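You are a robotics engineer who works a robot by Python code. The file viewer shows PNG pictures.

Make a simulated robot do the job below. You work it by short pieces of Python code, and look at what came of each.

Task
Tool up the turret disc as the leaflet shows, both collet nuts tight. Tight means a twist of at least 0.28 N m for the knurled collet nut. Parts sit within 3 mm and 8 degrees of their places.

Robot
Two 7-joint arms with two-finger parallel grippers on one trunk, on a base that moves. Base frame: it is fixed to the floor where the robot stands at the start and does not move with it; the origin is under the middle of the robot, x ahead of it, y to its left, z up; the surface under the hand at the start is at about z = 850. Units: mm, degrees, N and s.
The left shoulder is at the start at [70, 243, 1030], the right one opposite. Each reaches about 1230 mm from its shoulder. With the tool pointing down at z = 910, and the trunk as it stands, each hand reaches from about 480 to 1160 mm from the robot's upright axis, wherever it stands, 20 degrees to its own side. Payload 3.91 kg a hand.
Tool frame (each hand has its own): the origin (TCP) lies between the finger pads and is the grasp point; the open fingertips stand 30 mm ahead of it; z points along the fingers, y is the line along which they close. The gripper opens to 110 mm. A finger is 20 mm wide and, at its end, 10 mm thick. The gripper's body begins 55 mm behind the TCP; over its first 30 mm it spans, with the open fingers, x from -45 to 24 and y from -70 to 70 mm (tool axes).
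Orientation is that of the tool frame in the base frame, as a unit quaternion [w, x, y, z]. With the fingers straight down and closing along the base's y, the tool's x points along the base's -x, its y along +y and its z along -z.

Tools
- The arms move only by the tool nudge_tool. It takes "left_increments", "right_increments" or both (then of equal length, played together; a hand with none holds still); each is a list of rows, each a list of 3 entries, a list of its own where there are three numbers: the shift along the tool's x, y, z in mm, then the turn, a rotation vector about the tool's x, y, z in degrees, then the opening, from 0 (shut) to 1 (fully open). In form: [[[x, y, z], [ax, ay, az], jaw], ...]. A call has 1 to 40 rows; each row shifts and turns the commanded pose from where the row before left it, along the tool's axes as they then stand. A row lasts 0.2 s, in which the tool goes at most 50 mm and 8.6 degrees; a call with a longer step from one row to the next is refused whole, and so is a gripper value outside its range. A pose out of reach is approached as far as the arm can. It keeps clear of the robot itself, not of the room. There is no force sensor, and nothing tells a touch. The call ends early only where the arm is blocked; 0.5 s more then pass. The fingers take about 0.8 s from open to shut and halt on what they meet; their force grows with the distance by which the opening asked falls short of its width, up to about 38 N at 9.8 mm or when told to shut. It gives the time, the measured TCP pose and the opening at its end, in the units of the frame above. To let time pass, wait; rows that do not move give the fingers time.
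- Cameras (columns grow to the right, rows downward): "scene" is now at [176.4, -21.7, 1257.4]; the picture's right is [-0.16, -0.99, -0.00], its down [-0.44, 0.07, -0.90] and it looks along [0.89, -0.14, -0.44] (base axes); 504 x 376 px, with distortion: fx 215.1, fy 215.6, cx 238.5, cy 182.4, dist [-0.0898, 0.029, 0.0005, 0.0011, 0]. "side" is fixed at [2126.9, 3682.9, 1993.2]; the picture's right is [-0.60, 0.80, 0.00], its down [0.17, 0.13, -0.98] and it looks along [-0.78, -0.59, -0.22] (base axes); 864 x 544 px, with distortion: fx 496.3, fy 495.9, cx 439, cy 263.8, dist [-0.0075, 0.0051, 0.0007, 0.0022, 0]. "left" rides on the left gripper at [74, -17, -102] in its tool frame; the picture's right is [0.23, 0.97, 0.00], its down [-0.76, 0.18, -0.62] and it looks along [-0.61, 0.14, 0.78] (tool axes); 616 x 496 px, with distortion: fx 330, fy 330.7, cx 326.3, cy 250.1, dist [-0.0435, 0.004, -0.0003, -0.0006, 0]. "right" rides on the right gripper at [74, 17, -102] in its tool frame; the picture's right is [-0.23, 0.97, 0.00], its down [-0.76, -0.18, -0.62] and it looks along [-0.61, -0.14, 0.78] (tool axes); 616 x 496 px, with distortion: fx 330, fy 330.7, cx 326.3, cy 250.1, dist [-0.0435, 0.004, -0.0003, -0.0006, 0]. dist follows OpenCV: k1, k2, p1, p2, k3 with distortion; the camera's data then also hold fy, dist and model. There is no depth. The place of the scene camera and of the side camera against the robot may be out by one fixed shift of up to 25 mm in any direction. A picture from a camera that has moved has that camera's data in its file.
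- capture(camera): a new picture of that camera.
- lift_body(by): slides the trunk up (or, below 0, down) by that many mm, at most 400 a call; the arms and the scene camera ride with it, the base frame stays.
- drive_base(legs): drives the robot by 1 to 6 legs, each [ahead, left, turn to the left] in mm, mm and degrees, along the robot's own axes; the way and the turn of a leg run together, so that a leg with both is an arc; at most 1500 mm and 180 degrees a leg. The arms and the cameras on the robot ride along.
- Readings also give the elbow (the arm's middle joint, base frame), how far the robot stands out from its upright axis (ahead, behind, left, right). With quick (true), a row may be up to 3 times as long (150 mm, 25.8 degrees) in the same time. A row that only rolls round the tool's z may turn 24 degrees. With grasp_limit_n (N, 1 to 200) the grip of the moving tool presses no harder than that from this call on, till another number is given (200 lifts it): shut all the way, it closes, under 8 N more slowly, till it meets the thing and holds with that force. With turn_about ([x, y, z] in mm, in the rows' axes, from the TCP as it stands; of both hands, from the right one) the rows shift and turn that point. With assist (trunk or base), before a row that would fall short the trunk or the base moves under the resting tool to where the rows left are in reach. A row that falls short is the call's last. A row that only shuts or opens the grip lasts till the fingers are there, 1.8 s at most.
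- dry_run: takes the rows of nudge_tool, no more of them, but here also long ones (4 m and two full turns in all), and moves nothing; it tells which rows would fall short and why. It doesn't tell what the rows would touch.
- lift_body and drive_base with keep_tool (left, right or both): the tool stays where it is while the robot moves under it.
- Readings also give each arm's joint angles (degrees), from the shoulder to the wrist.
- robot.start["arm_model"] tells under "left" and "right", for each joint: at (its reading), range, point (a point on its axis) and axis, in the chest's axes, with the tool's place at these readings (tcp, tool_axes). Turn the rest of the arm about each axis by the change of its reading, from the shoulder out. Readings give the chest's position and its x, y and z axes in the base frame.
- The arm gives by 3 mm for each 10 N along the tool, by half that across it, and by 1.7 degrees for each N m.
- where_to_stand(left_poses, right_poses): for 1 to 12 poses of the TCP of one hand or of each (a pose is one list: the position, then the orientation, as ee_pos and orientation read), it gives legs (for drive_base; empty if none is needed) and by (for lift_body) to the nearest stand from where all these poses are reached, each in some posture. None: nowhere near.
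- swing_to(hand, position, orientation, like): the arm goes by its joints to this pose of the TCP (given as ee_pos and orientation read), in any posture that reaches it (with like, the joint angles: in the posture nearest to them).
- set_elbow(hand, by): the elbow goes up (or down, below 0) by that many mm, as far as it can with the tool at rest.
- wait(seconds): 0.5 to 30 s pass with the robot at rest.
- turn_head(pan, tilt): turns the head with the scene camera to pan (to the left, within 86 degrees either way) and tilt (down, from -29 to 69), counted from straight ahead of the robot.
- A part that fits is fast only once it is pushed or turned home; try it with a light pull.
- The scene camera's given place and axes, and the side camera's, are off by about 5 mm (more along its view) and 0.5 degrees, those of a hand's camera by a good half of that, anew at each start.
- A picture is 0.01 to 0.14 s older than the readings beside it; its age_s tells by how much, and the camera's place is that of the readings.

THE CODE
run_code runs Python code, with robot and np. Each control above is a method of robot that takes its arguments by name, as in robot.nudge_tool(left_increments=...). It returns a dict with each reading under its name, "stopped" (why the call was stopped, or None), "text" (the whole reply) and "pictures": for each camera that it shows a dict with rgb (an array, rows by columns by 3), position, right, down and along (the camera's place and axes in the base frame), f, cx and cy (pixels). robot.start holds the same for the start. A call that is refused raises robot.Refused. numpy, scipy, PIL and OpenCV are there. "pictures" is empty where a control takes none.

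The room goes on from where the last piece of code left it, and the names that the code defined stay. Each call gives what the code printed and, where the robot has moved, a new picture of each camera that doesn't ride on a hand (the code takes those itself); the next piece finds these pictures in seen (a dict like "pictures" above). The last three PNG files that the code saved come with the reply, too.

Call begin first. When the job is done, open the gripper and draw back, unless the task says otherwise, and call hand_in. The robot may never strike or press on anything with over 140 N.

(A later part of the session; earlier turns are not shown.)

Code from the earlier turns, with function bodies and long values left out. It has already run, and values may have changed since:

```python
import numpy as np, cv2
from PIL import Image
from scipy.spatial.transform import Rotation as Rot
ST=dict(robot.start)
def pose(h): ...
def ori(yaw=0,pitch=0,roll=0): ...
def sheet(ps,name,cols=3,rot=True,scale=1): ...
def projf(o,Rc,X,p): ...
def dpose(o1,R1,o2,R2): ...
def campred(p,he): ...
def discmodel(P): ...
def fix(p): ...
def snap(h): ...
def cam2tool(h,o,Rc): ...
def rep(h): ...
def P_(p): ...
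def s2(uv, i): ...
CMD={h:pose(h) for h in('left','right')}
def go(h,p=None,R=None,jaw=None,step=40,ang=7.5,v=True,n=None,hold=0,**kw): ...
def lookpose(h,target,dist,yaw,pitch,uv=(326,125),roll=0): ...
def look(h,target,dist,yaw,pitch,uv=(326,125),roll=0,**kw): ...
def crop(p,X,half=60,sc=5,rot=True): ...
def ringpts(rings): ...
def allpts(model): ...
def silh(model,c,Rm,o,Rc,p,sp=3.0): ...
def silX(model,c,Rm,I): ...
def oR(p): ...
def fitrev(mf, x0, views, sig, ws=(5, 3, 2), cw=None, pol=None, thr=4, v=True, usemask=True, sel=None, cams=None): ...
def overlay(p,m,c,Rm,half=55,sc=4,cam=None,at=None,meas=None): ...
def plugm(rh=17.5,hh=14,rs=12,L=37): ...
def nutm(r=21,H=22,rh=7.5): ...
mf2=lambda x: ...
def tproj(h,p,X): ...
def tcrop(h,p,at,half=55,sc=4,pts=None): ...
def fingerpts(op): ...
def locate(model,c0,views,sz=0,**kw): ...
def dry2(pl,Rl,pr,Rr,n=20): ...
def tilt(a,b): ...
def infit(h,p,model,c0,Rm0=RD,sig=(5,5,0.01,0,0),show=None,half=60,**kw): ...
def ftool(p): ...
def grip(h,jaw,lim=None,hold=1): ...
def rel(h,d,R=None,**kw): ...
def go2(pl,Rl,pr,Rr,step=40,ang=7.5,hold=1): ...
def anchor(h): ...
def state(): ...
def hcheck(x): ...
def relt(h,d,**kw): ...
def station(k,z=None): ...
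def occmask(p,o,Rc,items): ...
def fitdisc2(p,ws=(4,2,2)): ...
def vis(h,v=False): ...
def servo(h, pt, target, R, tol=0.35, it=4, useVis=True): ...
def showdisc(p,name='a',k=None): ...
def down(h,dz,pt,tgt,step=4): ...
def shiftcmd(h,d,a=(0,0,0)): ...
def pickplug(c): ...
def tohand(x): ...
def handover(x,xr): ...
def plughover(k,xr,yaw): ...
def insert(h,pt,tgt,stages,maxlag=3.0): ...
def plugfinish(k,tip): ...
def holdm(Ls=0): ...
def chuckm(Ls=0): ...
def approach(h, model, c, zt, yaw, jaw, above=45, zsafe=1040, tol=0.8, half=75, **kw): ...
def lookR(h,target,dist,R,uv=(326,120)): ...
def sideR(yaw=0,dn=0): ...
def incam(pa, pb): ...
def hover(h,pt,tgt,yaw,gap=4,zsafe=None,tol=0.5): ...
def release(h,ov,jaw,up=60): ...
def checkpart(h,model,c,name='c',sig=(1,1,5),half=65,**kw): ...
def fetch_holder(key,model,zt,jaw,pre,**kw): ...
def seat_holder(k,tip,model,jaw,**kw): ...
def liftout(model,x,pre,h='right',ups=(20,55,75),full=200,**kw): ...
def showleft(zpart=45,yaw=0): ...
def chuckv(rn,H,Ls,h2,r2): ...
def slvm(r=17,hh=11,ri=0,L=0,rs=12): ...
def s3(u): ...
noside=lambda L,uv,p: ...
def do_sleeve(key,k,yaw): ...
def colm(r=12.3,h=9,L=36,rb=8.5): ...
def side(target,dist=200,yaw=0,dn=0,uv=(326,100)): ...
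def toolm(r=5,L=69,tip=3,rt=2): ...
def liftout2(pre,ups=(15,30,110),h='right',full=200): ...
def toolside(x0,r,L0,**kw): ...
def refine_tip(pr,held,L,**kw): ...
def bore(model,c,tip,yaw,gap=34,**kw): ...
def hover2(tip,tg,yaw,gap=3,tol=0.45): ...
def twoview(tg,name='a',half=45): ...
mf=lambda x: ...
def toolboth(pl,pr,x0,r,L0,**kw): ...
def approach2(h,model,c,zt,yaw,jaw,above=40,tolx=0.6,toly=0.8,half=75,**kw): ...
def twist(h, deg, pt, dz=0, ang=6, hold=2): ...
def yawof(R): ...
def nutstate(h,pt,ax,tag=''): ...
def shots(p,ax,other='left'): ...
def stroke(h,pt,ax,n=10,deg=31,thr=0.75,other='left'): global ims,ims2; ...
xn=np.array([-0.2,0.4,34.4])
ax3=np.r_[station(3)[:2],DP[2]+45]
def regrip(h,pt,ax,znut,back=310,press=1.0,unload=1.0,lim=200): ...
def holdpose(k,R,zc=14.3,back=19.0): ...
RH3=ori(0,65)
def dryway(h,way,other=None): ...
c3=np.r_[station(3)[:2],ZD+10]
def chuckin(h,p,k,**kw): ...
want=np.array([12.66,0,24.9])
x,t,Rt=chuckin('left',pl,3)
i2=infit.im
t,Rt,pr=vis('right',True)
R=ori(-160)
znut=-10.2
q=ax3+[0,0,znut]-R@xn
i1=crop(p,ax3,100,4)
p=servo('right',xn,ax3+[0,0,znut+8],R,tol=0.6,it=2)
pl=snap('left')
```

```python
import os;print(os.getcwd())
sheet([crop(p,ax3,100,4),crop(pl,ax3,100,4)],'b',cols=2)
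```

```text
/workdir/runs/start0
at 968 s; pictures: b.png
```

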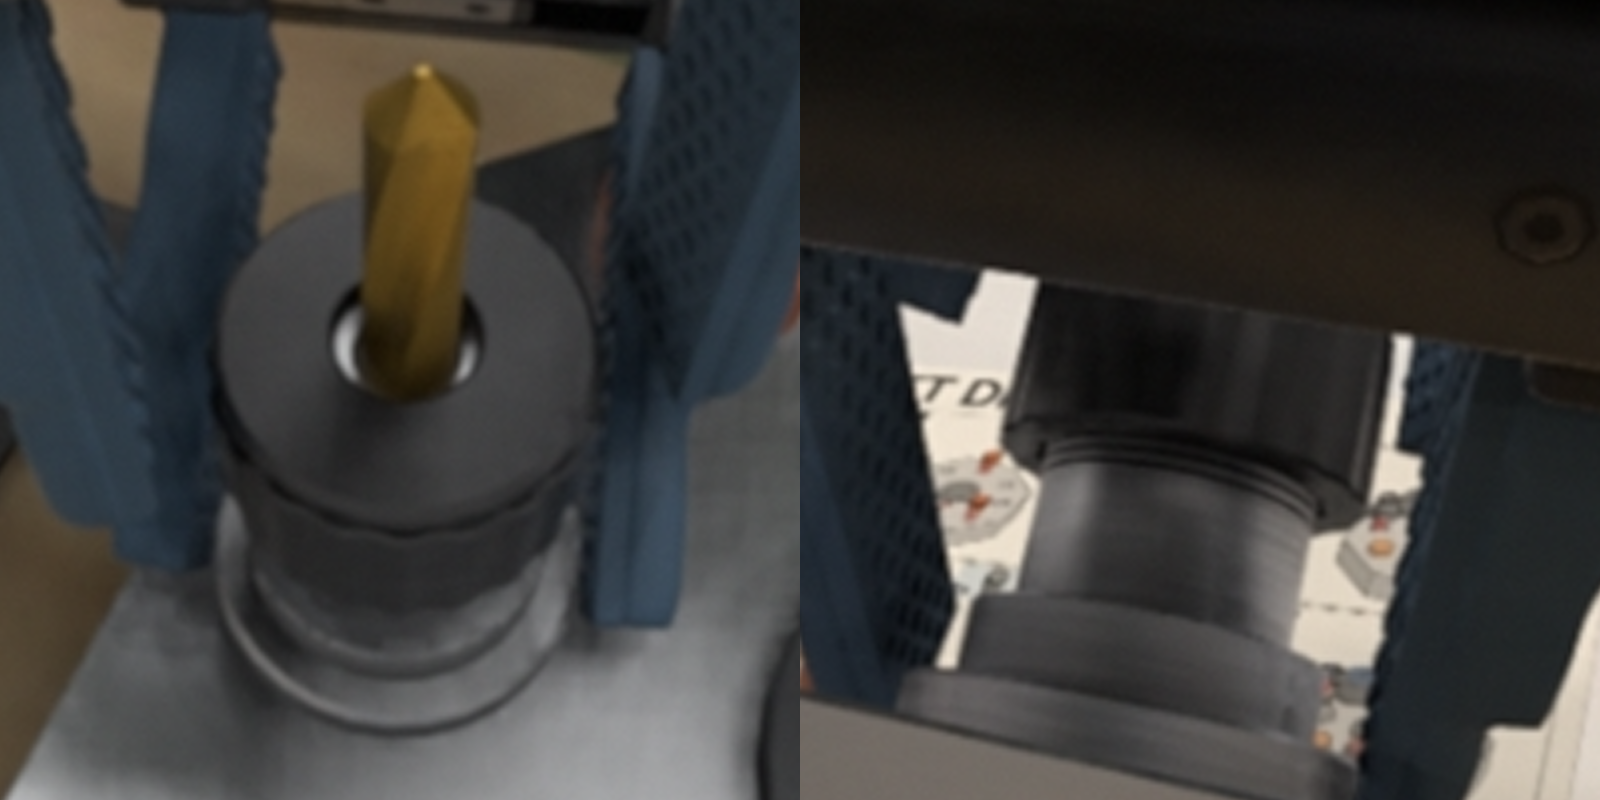

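```python
rel('right',[0,0,-8],step=4,hold=2,v=False)
p=servo('right',xn,ax3+[0,0,znut],R,tol=0.6,it=2)
grip('right',0.44);grip('right',0,12);grip('right',0,200)
def both(hT,hH,ax,pt,tag=''):
    t,Rt,p=vis(hT);e=t+Rt@pt-ax;a=Rot.from_matrix(Rt@CMD[hT][1].T).as_rotvec(degrees=True)
    ar=dpose(*CMD[hT],*pose(hT));al=dpose(*CMD[hH],*pose(hH));pl=snap(hH)
    print(tag,'yaw %.2f'%yawof(Rt),'cmd %.2f'%yawof(CMD[hT][1]),'nut',e,'rot',a,'read',ar[3:],'| hold',al[:3],al[3:],'op',ST[hT+'_opening'],ST[hH+'_opening'])
    return dict(e=e,a=a,p=p,pl=pl,ar=ar,al=al,t=t,Rt=Rt)
LOG=[both('right','left',ax3,xn,'0')]
for i in range(4):
    twist('right',2.5,xn)
    LOG.append(both('right','left',ax3,xn,str(i+1)))
    if LOG[-1]['a'][2]-LOG[0]['a'][2]>1.3: break
sheet([tcrop('right',L['p'],xn-[0,0,30],half=90,sc=3) for L in (LOG[0],LOG[-1])]+[crop(L['pl'],ax3-[0,0,20],90,3) for L in (LOG[0],LOG[-1])],'a',cols=2)
```

```text
servo err [-1.11 -0.07 -0.34] [-0.04 -0.19 -0.07]
 servo err [-0.02 -0.36  0.33] [-0.05 -0.15 -0.08]
right opening 48.3 err [-0.8   0.58  0.61]
right opening 42.6 err [-0.9   0.88  0.71]
right opening 42.1 err [-0.9   0.88  0.71]
0 yaw -159.89 cmd -159.59 nut [ -0.21   0.34 -10.7 ] rot [ 0.5   0.03 -0.3 ] read [ 0.6  -0.04 -0.26] | hold [ 1.84 -0.24 -1.59] [ 0.12 -0.41 -0.19] op 42.1 49.1
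1 yaw -161.97 cmd -162.09 nut [ -0.25   0.35 -10.86] rot [0.54 0.07 0.11] read [0.58 0.05 0.15] | hold [ 1.84 -0.14 -1.59] [ 0.25 -0.5  -0.39] op 42.2 49.1
2 yaw -164.41 cmd -164.59 nut [ -0.19   0.4  -10.8 ] rot [0.49 0.05 0.18] read [0.47 0.02 0.1 ] | hold [ 1.84 -0.14 -1.59] [ 0.08 -0.5  -0.76] op 42.2 49.1
3 yaw -166.79 cmd -167.09 nut [ -0.22   0.37 -10.83] rot [ 0.51 -0.03  0.3 ] read [0.58 0.01 0.3 ] | hold [ 1.84 -0.14 -1.59] [ 0.11 -0.35 -0.61] op 42.2 49.1
4 yaw -169.07 cmd -169.59 nut [ -0.13   0.16 -10.82] rot [ 0.64 -0.02  0.52] read [ 0.58 -0.01  0.5 ] | hold [ 1.84 -0.14 -1.59] [ 0.11 -0.5  -0.61] op 42.2 49.1
at 975 s; pictures: scene, side, a.png
```

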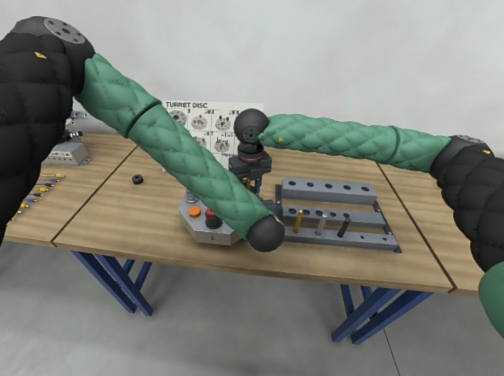

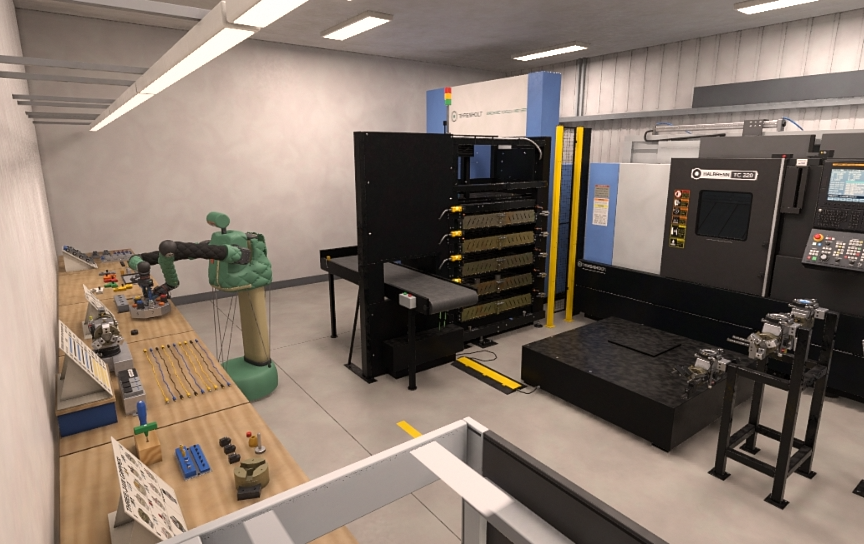

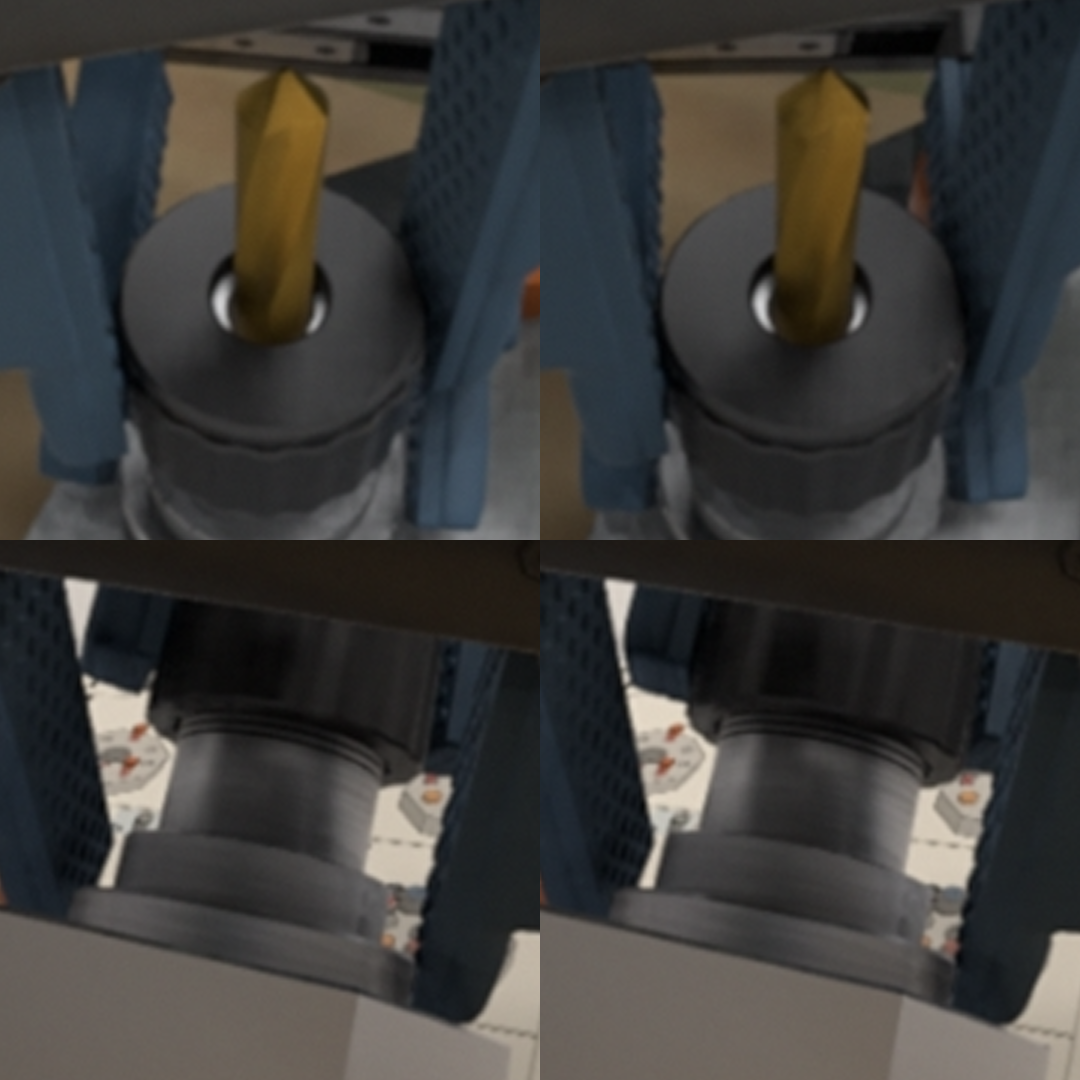

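```python
for i in range(6):
    twist('right',2.5,xn)
    LOG.append(both('right','left',ax3,xn,str(len(LOG))))
    if LOG[-1]['a'][2]>1.35: break
sheet([tcrop('right',L['p'],xn-[0,0,30],half=90,sc=3) for L in (LOG[4],LOG[-1])]+[crop(L['pl'],ax3-[0,0,20],90,3) for L in (LOG[4],LOG[-1])],'a',cols=2)
```

```text
5 yaw -171.76 cmd -172.09 nut [ -0.26   0.2  -10.98] rot [0.48 0.14 0.33] read [0.57 0.2  0.35] | hold [ 1.84 -0.24 -1.59] [ 0.05 -0.5  -0.51] op 42.2 49.1
6 yaw -174.15 cmd -174.59 nut [ -0.63   0.3  -11.02] rot [0.38 0.14 0.44] read [0.46 0.18 0.43] | hold [ 1.84 -0.24 -1.59] [ 0.11 -0.5  -0.61] op 42.2 49.1
7 yaw -176.78 cmd -177.09 nut [ -0.21   0.33 -10.96] rot [0.39 0.19 0.31] read [0.34 0.16 0.3 ] | hold [ 1.84 -0.24 -1.59] [ 0.11 -0.5  -0.61] op 42.2 49.1
8 yaw -179.30 cmd -179.59 nut [  0.09   0.19 -10.94] rot [ 0.5  -0.06  0.29] read [ 0.46 -0.09  0.28] | hold [ 1.84 -0.24 -1.59] [ 0.11 -0.5  -0.61] op 41.7 49.1
9 yaw 177.90 cmd 177.91 nut [ -0.91   0.53 -10.99] rot [ 0.39  0.06 -0.01] read [ 0.46  0.01 -0.09] | hold [ 1.84 -0.14 -1.59] [ 0.09 -0.5  -0.35] op 41.5 49.1
10 yaw 175.46 cmd 175.41 nut [ -0.25   0.3  -10.91] rot [0.48 0.08 0.05] read [0.46 0.11 0.  ] | hold [ 1.84 -0.14 -1.59] [ 0.09 -0.5  -0.35] op 41.3 49.1
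at 979 s; pictures: scene, side, a.png
```

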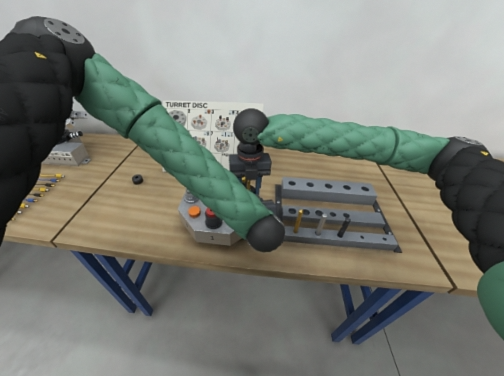

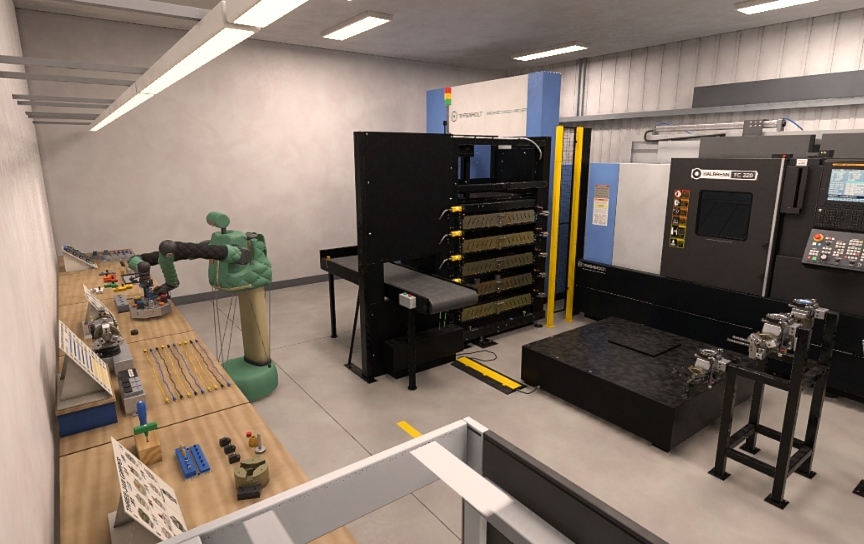

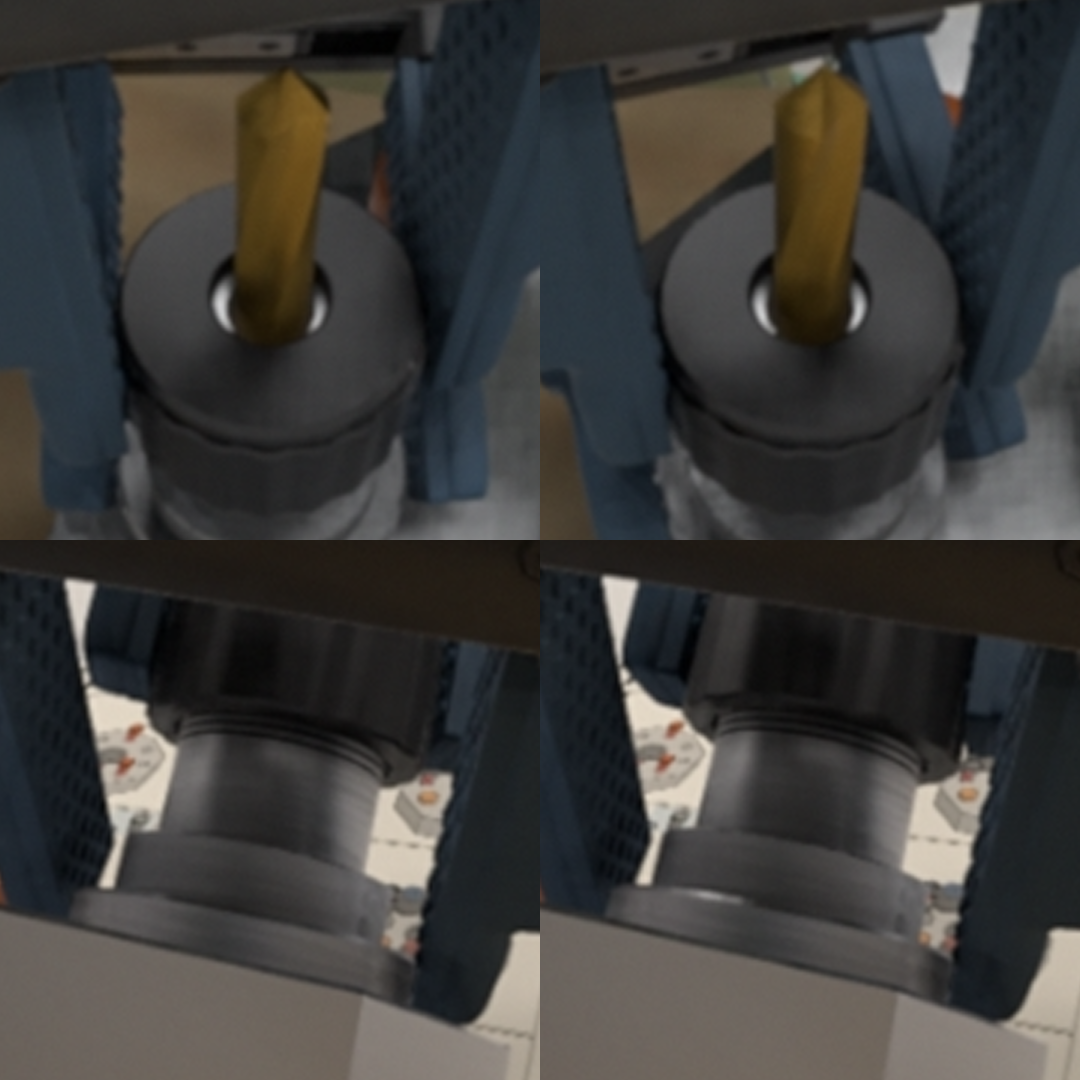

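```python
def unwrapT(h,p,c,r,zs,angs):
    # c: nut bottom centre in tool frame (tool z down); returns image rows=zs (height above nut bottom), cols=angs
    A,Z=np.meshgrid(np.radians(angs),zs);Rr=np.interp(Z,*r) if isinstance(r,tuple) else r
    X=np.stack([c[0]+Rr*np.cos(A),c[1]+Rr*np.sin(A),c[2]-Z],-1).reshape(-1,3)
    uv=tproj(h,p,X).reshape(*A.shape,2).astype(np.float32)
    return cv2.remap(p['rgb'],uv[...,0],uv[...,1],cv2.INTER_CUBIC)
def unwrapB(p,c,r,zs,angs):
    A,Z=np.meshgrid(np.radians(angs),zs)
    X=np.stack([c[0]+r*np.cos(A),c[1]+r*np.sin(A),c[2]+Z],-1).reshape(-1,3)
    uv=projf(*oR(p),X,p).reshape(*A.shape,2).astype(np.float32)
    return cv2.remap(p['rgb'],uv[...,0],uv[...,1],cv2.INTER_CUBIC)
def enh(im):
    g=im.astype(float).mean(2);lo,hi=np.percentile(g,[2,98]);g=np.clip((g-lo)/(hi-lo),0,1)*255
    return np.dstack([g]*3).astype(np.uint8)
angs=np.arange(-70,70,0.2)
A=[enh(unwrapT('right',L['p'],xn,21.0,np.arange(27,12,-0.2),angs)) for L in LOG]
B=[enh(unwrapB(L['pl'],ax3+[0,0,-10.2],21.0,np.arange(12,-3,-0.2),190+angs)) for L in LOG]
Image.fromarray(np.hstack([np.vstack(A),np.vstack(B)])).save('a.png')
```

```text
at 979 s; pictures: a.png
```

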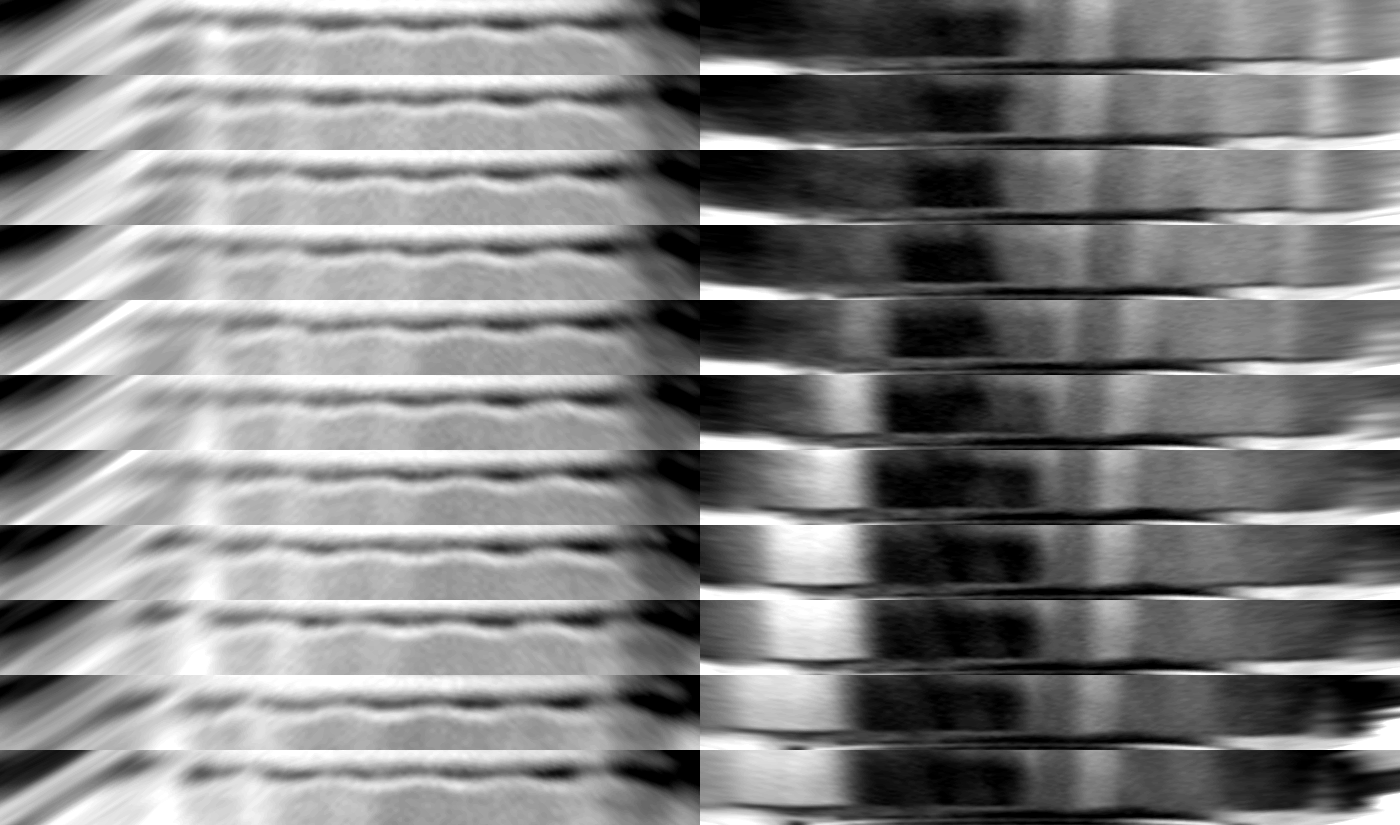

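```python
angs2=np.arange(-110,110,0.5)
A=[enh(unwrapB(L['p'],ax3,4.8,np.arange(52,15,-0.2),10+angs2)) for L in LOG]
A+= [np.zeros_like(A[0])]
Image.fromarray(np.hstack([np.vstack(A[:4]),np.vstack(A[4:8]),np.vstack(A[8:12])])).save('a.png')
ims=[tcrop('right',L['p'],xn-[0,0,48],half=36,sc=5) for L in LOG]
ims=[enh(i) for i in ims]
sheet(ims,'b',cols=4)
```

```text
at 979 s; pictures: a.png, b.png
```

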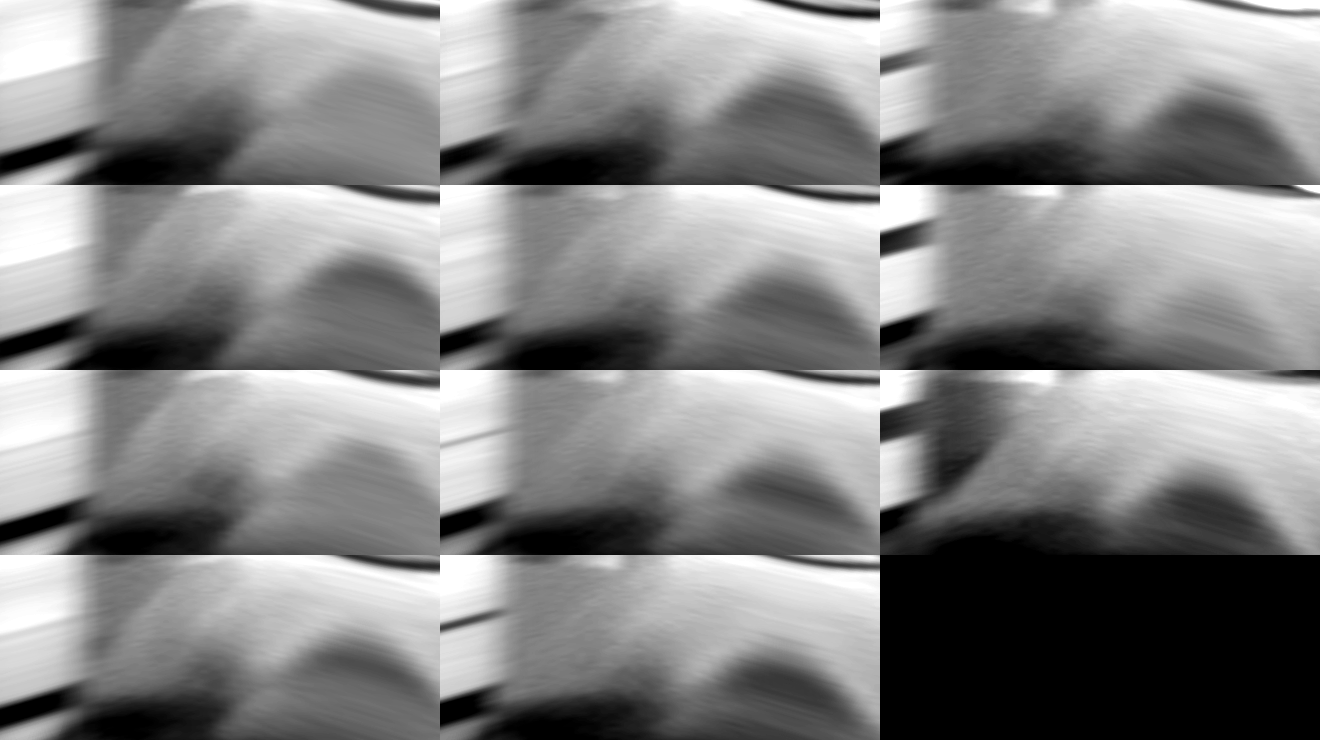

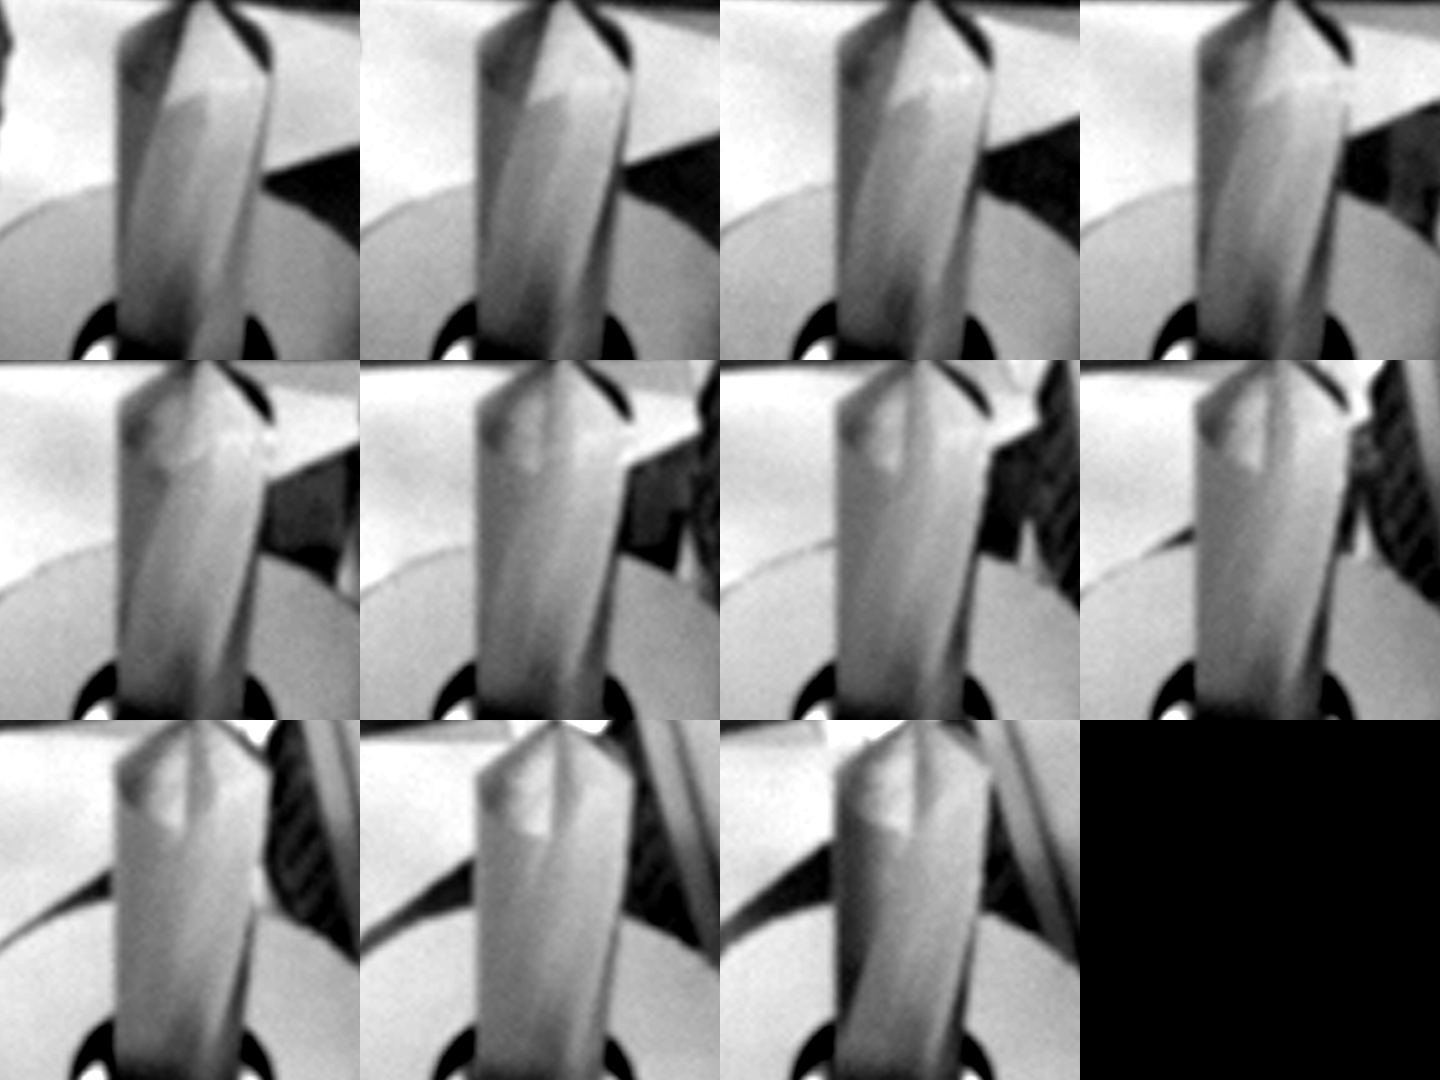

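```python
n0=len(LOG)-1
for i in range(10):
    twist('right',2.0,xn)
    LOG.append(both('right','left',ax3,xn,str(len(LOG))))
    if LOG[-1]['a'][2]>1.5: break
def knurl(LL,hT,pt,axb,ang0,name='a'):
    A=[enh(unwrapT(hT,L['p'],pt,21.0,np.arange(27,12,-0.2),angs)) for L in LL]
    B=[enh(unwrapB(L['pl'],axb,21.0,np.arange(12,-3,-0.2),ang0+angs)) for L in LL]
    Image.fromarray(np.hstack([np.vstack(A),np.vstack(B)])).save(name+'.png')
knurl(LOG[n0:],'right',xn,ax3+[0,0,-10.2],190)
sheet([enh(tcrop('right',L['p'],xn-[0,0,48],half=36,sc=5)) for L in LOG[n0:]],'b',cols=4)
```

```text
11 yaw 173.89 cmd 173.41 nut [ -0.15   0.3  -10.75] rot [0.44 0.06 0.47] read [0.35 0.1  0.4 ] | hold [ 1.94 -0.14 -1.59] [ 0.15 -0.5  -0.45] op 41.3 49.1
12 yaw 171.86 cmd 171.41 nut [ -0.26   0.31 -11.04] rot [0.51 0.05 0.44] read [0.46 0.08 0.44] | hold [ 1.84 -0.14 -1.59] [ 0.08 -0.5  -0.76] op 41.3 49.1
13 yaw 169.70 cmd 169.41 nut [ -0.34   0.29 -10.71] rot [0.44 0.14 0.29] read [0.47 0.18 0.26] | hold [ 1.94 -0.14 -1.59] [ 0.08 -0.5  -0.76] op 41.3 49.1
14 yaw 167.62 cmd 167.41 nut [ -0.38   0.26 -10.74] rot [ 0.57 -0.02  0.21] read [ 0.56 -0.08  0.19] | hold [ 1.84 -0.14 -1.59] [ 0.14 -0.6  -0.86] op 41.3 49.1
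15 yaw 165.89 cmd 165.41 nut [ -0.57   0.04 -10.67] rot [ 0.56 -0.05  0.48] read [ 0.55 -0.09  0.45] | hold [ 1.74 -0.34 -1.59] [ 0.24 -0.66 -0.8 ] op 41.1 49.1
16 yaw 163.93 cmd 163.41 nut [ -0.59   0.17 -10.95] rot [0.46 0.02 0.52] read [0.45 0.03 0.49] | hold [ 1.64 -0.44 -1.59] [ 0.14 -0.5  -0.86] op 41.1 49.1
17 yaw 161.98 cmd 161.41 nut [ -0.54  -0.02 -10.71] rot [0.59 0.08 0.56] read [0.69 0.09 0.53] | hold [ 1.74 -0.44 -1.49] [ 0.2  -0.5  -0.96] op 41.1 49.1
18 yaw 159.99 cmd 159.41 nut [ -0.62   0.05 -10.99] rot [ 0.5  -0.01  0.58] read [ 0.56 -0.02  0.55] | hold [ 1.64 -0.44 -1.59] [ 0.11 -0.5  -1.02] op 41.1 49.1
19 yaw 158.05 cmd 157.41 nut [ -0.69  -0.13 -10.71] rot [ 0.58 -0.08  0.64] read [ 0.55 -0.04  0.69] | hold [ 1.54 -0.54 -1.59] [ 0.24 -0.5  -0.8 ] op 41.1 49.1
20 yaw 156.03 cmd 155.41 nut [ -0.72   0.09 -10.63] rot [ 0.34 -0.12  0.62] read [ 0.41 -0.14  0.69] | hold [ 1.54 -0.34 -1.59] [ 0.14 -0.5  -0.86] op 41.1 49.1
at 986 s; pictures: scene, side, a.png, b.png
```

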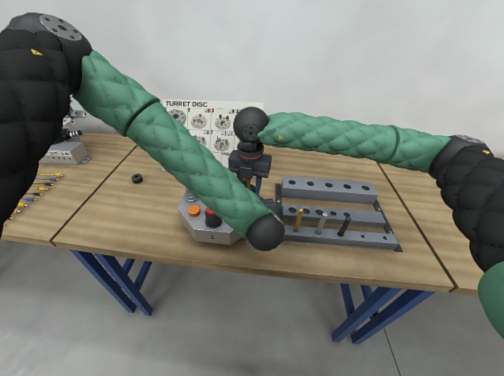

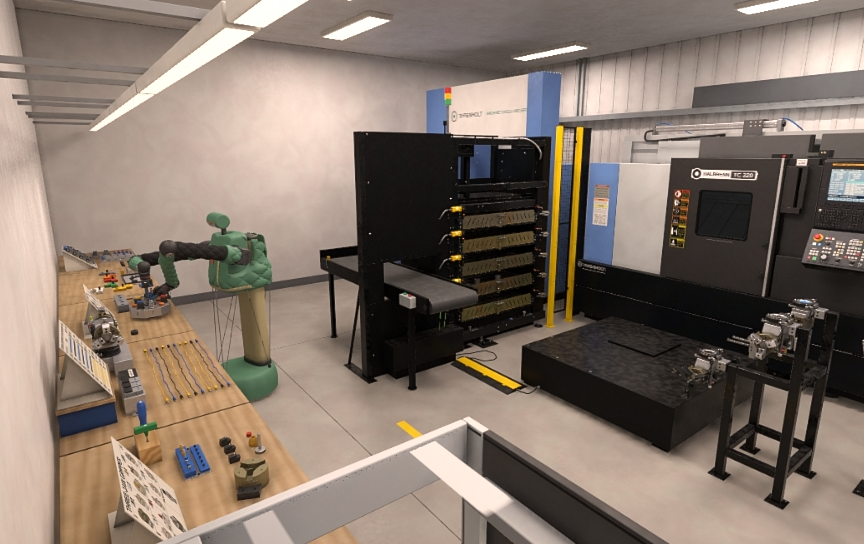

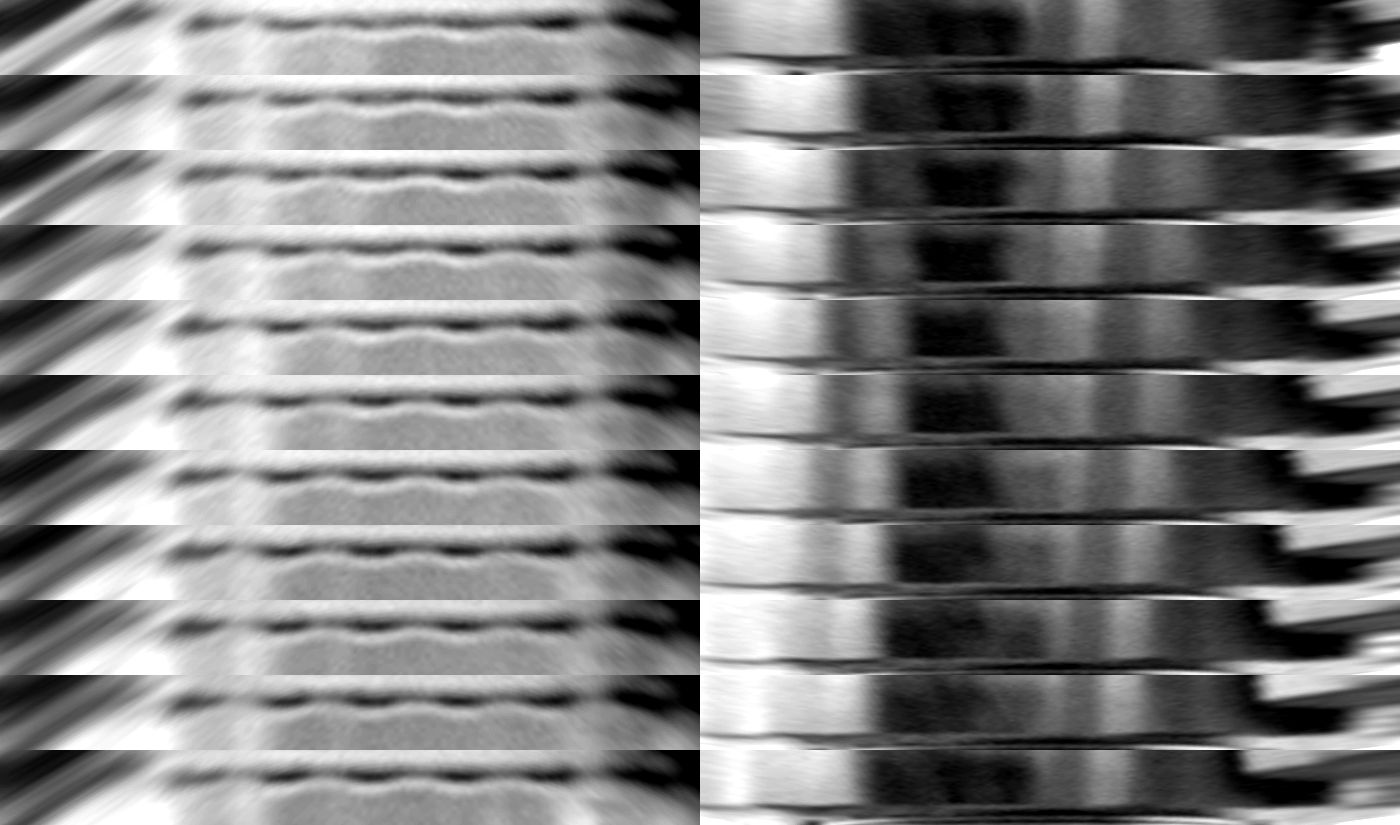

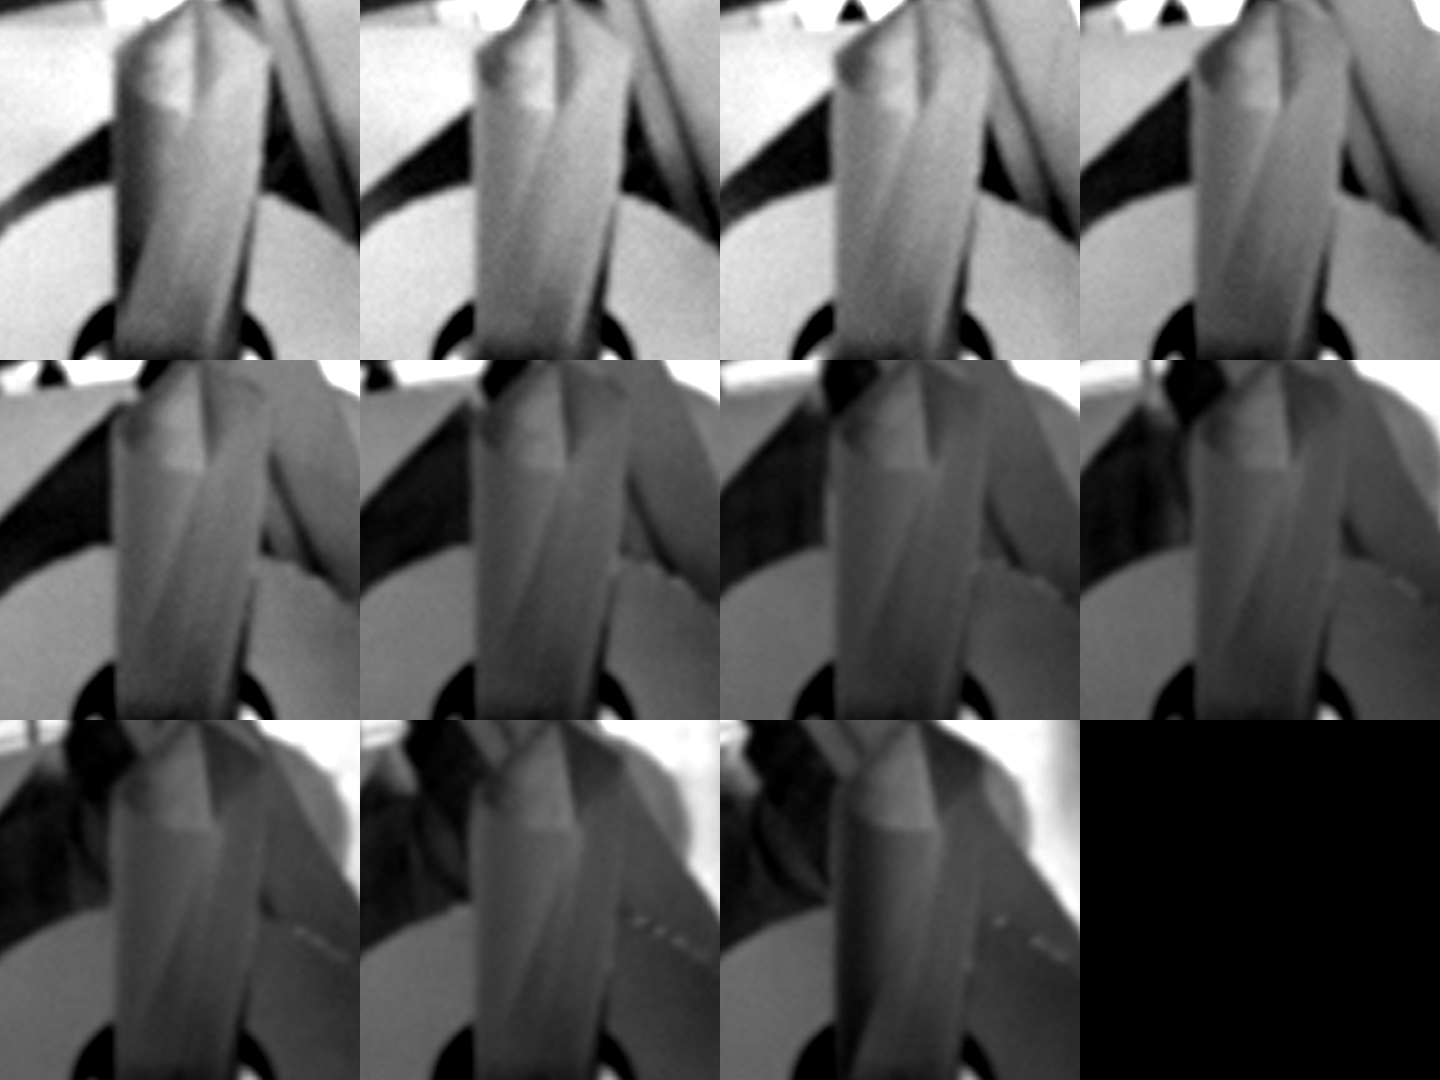

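```python
Image.fromarray(crop(LOG[-1]['pl'],ax3-[0,0,15],130,4)).save('b.png')
grip('right',0.45)
L=both('right','left',ax3,xn,'open')
grip('right',0.5)
twist('right',-48,xn,ang=8)
L=both('right','left',ax3,xn,'back')
twist('right',2,xn);L=both('right','left',ax3,xn,'free')
twist('right',2,xn);L=both('right','left',ax3,xn,'free')
```

```text
right opening 49.2 err [-1.86  0.5   1.31]
open yaw 155.51 cmd 155.41 nut [ -0.35   0.2  -10.26] rot [ 0.4  -0.01  0.1 ] read [ 0.32 -0.    0.1 ] | hold [ 1.64 -0.14 -1.59] [ 0.22 -0.5  -0.13] op 49.2 49.1
right opening 55.1 err [-1.26  0.5   2.91]
back yaw -156.49 cmd -156.59 nut [-0.84  0.24 -9.43] rot [0.24 0.04 0.1 ] read [0.24 0.03 0.13] | hold [ 1.54 -0.14 -1.59] [ 0.22 -0.5  -0.13] op 55.1 49.1
free yaw -158.53 cmd -158.59 nut [-0.38  0.24 -9.85] rot [0.33 0.09 0.06] read [0.33 0.15 0.15] | hold [ 1.54 -0.14 -1.59] [ 0.22 -0.5  -0.13] op 55.1 49.1
free yaw -160.59 cmd -160.59 nut [ -1.6    0.43 -10.74] rot [ 0.37  0.04 -0.  ] read [0.34 0.14 0.04] | hold [ 1.54 -0.14 -1.59] [ 0.22 -0.5  -0.13] op 55.1 49.1
at 991 s; pictures: scene, side, b.png
```

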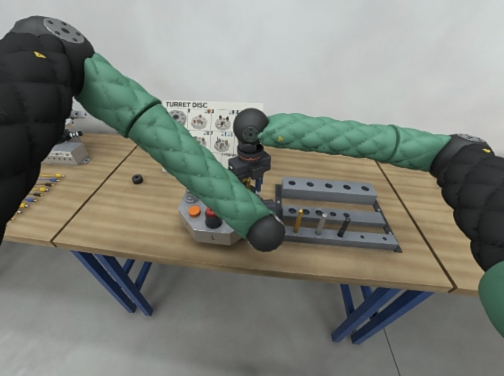

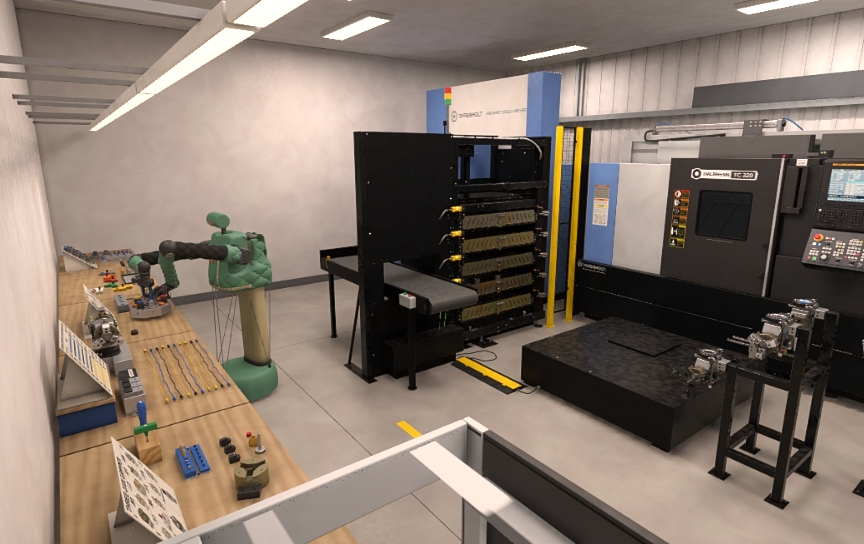

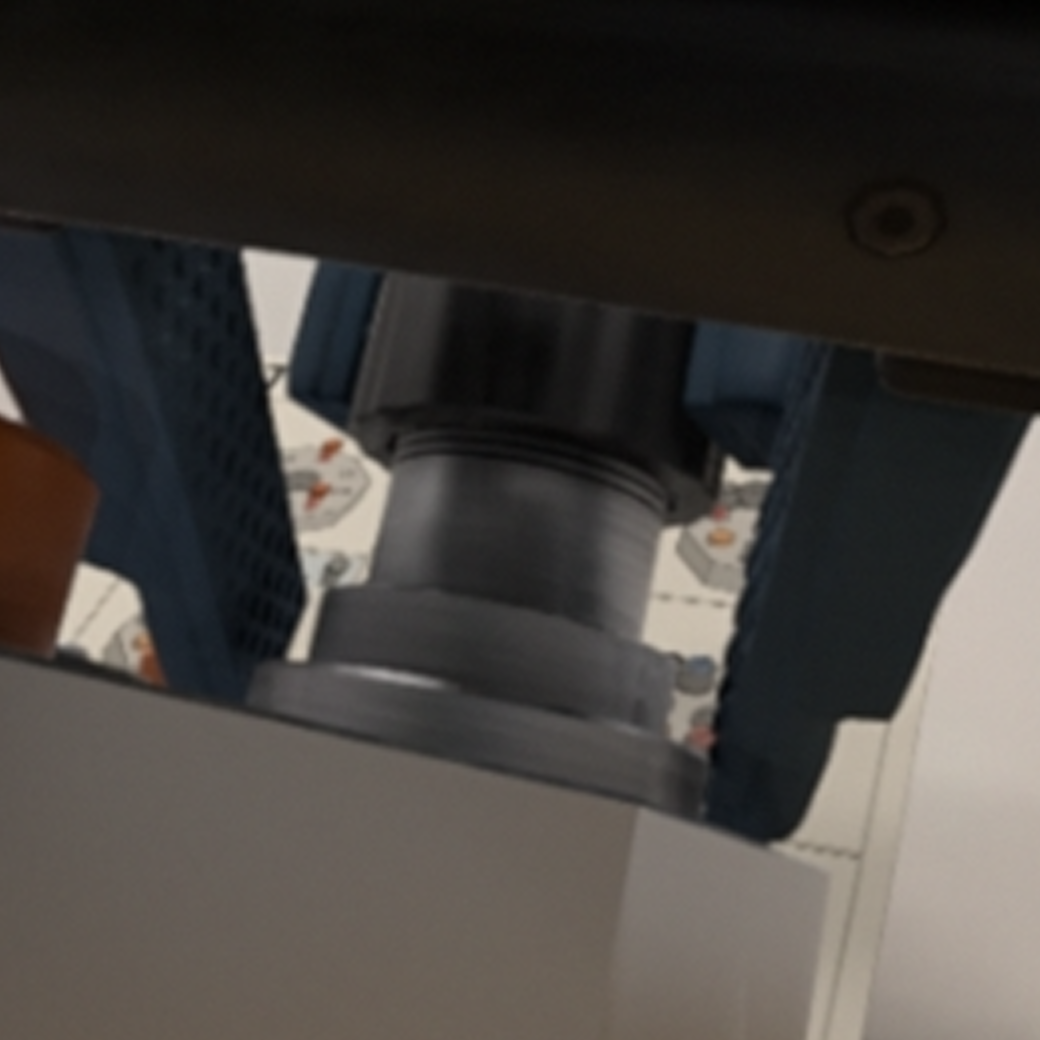

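```python
twist('right',6.5,xn)
R=ori(-167.3)
p=servo('right',xn,ax3+[0,0,-10.3],R,tol=0.6,it=2)
grip('right',0.44);grip('right',0,12);grip('right',0,200)
LOG=[both('right','left',ax3,xn,'0')]
for i in range(12):
    twist('right',3.0,xn)
    LOG.append(both('right','left',ax3,xn,str(len(LOG))))
    if LOG[-1]['a'][2]>1.25: break
knurl(LOG,'right',xn,ax3+[0,0,-10.2],190)
sheet([enh(tcrop('right',L['p'],xn-[0,0,48],half=36,sc=4)) for L in LOG],'b',cols=5)
```

```text
servo err [ 1.77 -0.61  0.26] [-0.2  -0.18 -0.14]
 servo err [-0.68  0.93 -0.47] [ 0.29  0.13 -0.22]
 servo err [-0.62 -0.39 -0.24] [-0.33  0.2   0.33]
right opening 47.9 err [-2.18  0.52  2.02]
right opening 42.3 err [-1.78  0.92  2.42]
right opening 41.9 err [-1.88  0.92  2.32]
0 yaw -167.64 cmd -167.45 nut [  0.4    0.42 -10.08] rot [ 0.46 -0.14 -0.2 ] read [ 0.5  -0.05 -0.15] | hold [ 1.64 -0.14 -1.59] [ 0.22 -0.5  -0.13] op 41.9 49.1
1 yaw -170.47 cmd -170.45 nut [  0.54   0.57 -10.49] rot [ 0.45 -0.17 -0.03] read [ 0.51 -0.18 -0.04] | hold [ 1.64 -0.14 -1.59] [ 0.09 -0.41 -0.35] op 41.5 49.1
2 yaw -173.22 cmd -173.45 nut [ -0.19   0.48 -10.45] rot [ 0.43 -0.19  0.22] read [ 0.39 -0.21  0.21] | hold [ 1.64 -0.14 -1.59] [ 0.09 -0.41 -0.35] op 41.4 49.1
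3 yaw -175.86 cmd -176.45 nut [ -0.13   0.41 -10.6 ] rot [ 0.5  -0.06  0.59] read [0.49 0.01 0.57] | hold [ 1.74 -0.04 -1.59] [ 0.08 -0.5  -0.76] op 41.2 49.1
4 yaw -178.86 cmd -179.45 nut [ -0.15   0.5  -10.69] rot [ 0.42 -0.08  0.59] read [ 0.38 -0.01  0.59] | hold [ 1.74 -0.04 -1.59] [ 0.08 -0.5  -0.76] op 41.2 49.1
5 yaw 178.20 cmd 177.55 nut [ -0.14   0.43 -10.67] rot [ 0.48 -0.16  0.65] read [ 0.49 -0.15  0.61] | hold [ 1.74 -0.04 -1.59] [ 0.11 -0.41 -1.02] op 41.2 49.1
6 yaw 175.37 cmd 174.55 nut [ -0.04   0.03 -10.16] rot [ 0.49 -0.21  0.82] read [ 0.48 -0.17  0.86] | hold [ 1.74 -0.04 -1.59] [ 0.2  -0.5  -0.96] op 41.2 49.1
7 yaw 171.96 cmd 171.55 nut [ 0.13 -0.29 -9.64] rot [ 0.36 -0.21  0.4 ] read [ 0.36 -0.18  0.42] | hold [ 1.74 -0.04 -1.59] [ 0.11 -0.5  -1.02] op 41.2 49.1
8 yaw 169.18 cmd 168.55 nut [  0.2    0.16 -10.27] rot [ 0.43 -0.02  0.62] read [0.38 0.03 0.66] | hold [ 1.84 -0.04 -1.49] [ 0.17 -0.35 -1.12] op 41.2 49.1
9 yaw 166.38 cmd 165.55 nut [  0.18   0.08 -10.25] rot [ 0.36 -0.08  0.82] read [ 0.36 -0.1   0.78] | hold [ 1.84 -0.14 -1.59] [ 0.2  -0.5  -0.96] op 41.2 49.1
10 yaw 163.06 cmd 162.55 nut [  0.06   0.13 -10.44] rot [ 0.38 -0.1   0.5 ] read [ 0.36 -0.11  0.54] | hold [ 1.84 -0.24 -1.59] [ 0.14 -0.5  -0.86] op 41.2 49.1
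11 yaw 160.36 cmd 159.55 nut [  0.21   0.2  -10.48] rot [ 0.31 -0.02  0.81] read [0.26 0.01 0.75] | hold [ 1.84 -0.24 -1.59] [ 0.14 -0.5  -0.86] op 41.2 49.1
12 yaw 157.57 cmd 156.55 nut [  0.24   0.11 -10.49] rot [ 0.35 -0.11  1.01] read [ 0.35 -0.14  1.07] | hold [ 1.94 -0.24 -1.59] [ 0.14 -0.5  -0.86] op 41.2 49.1
at 1005 s; pictures: scene, side, a.png, b.png
```

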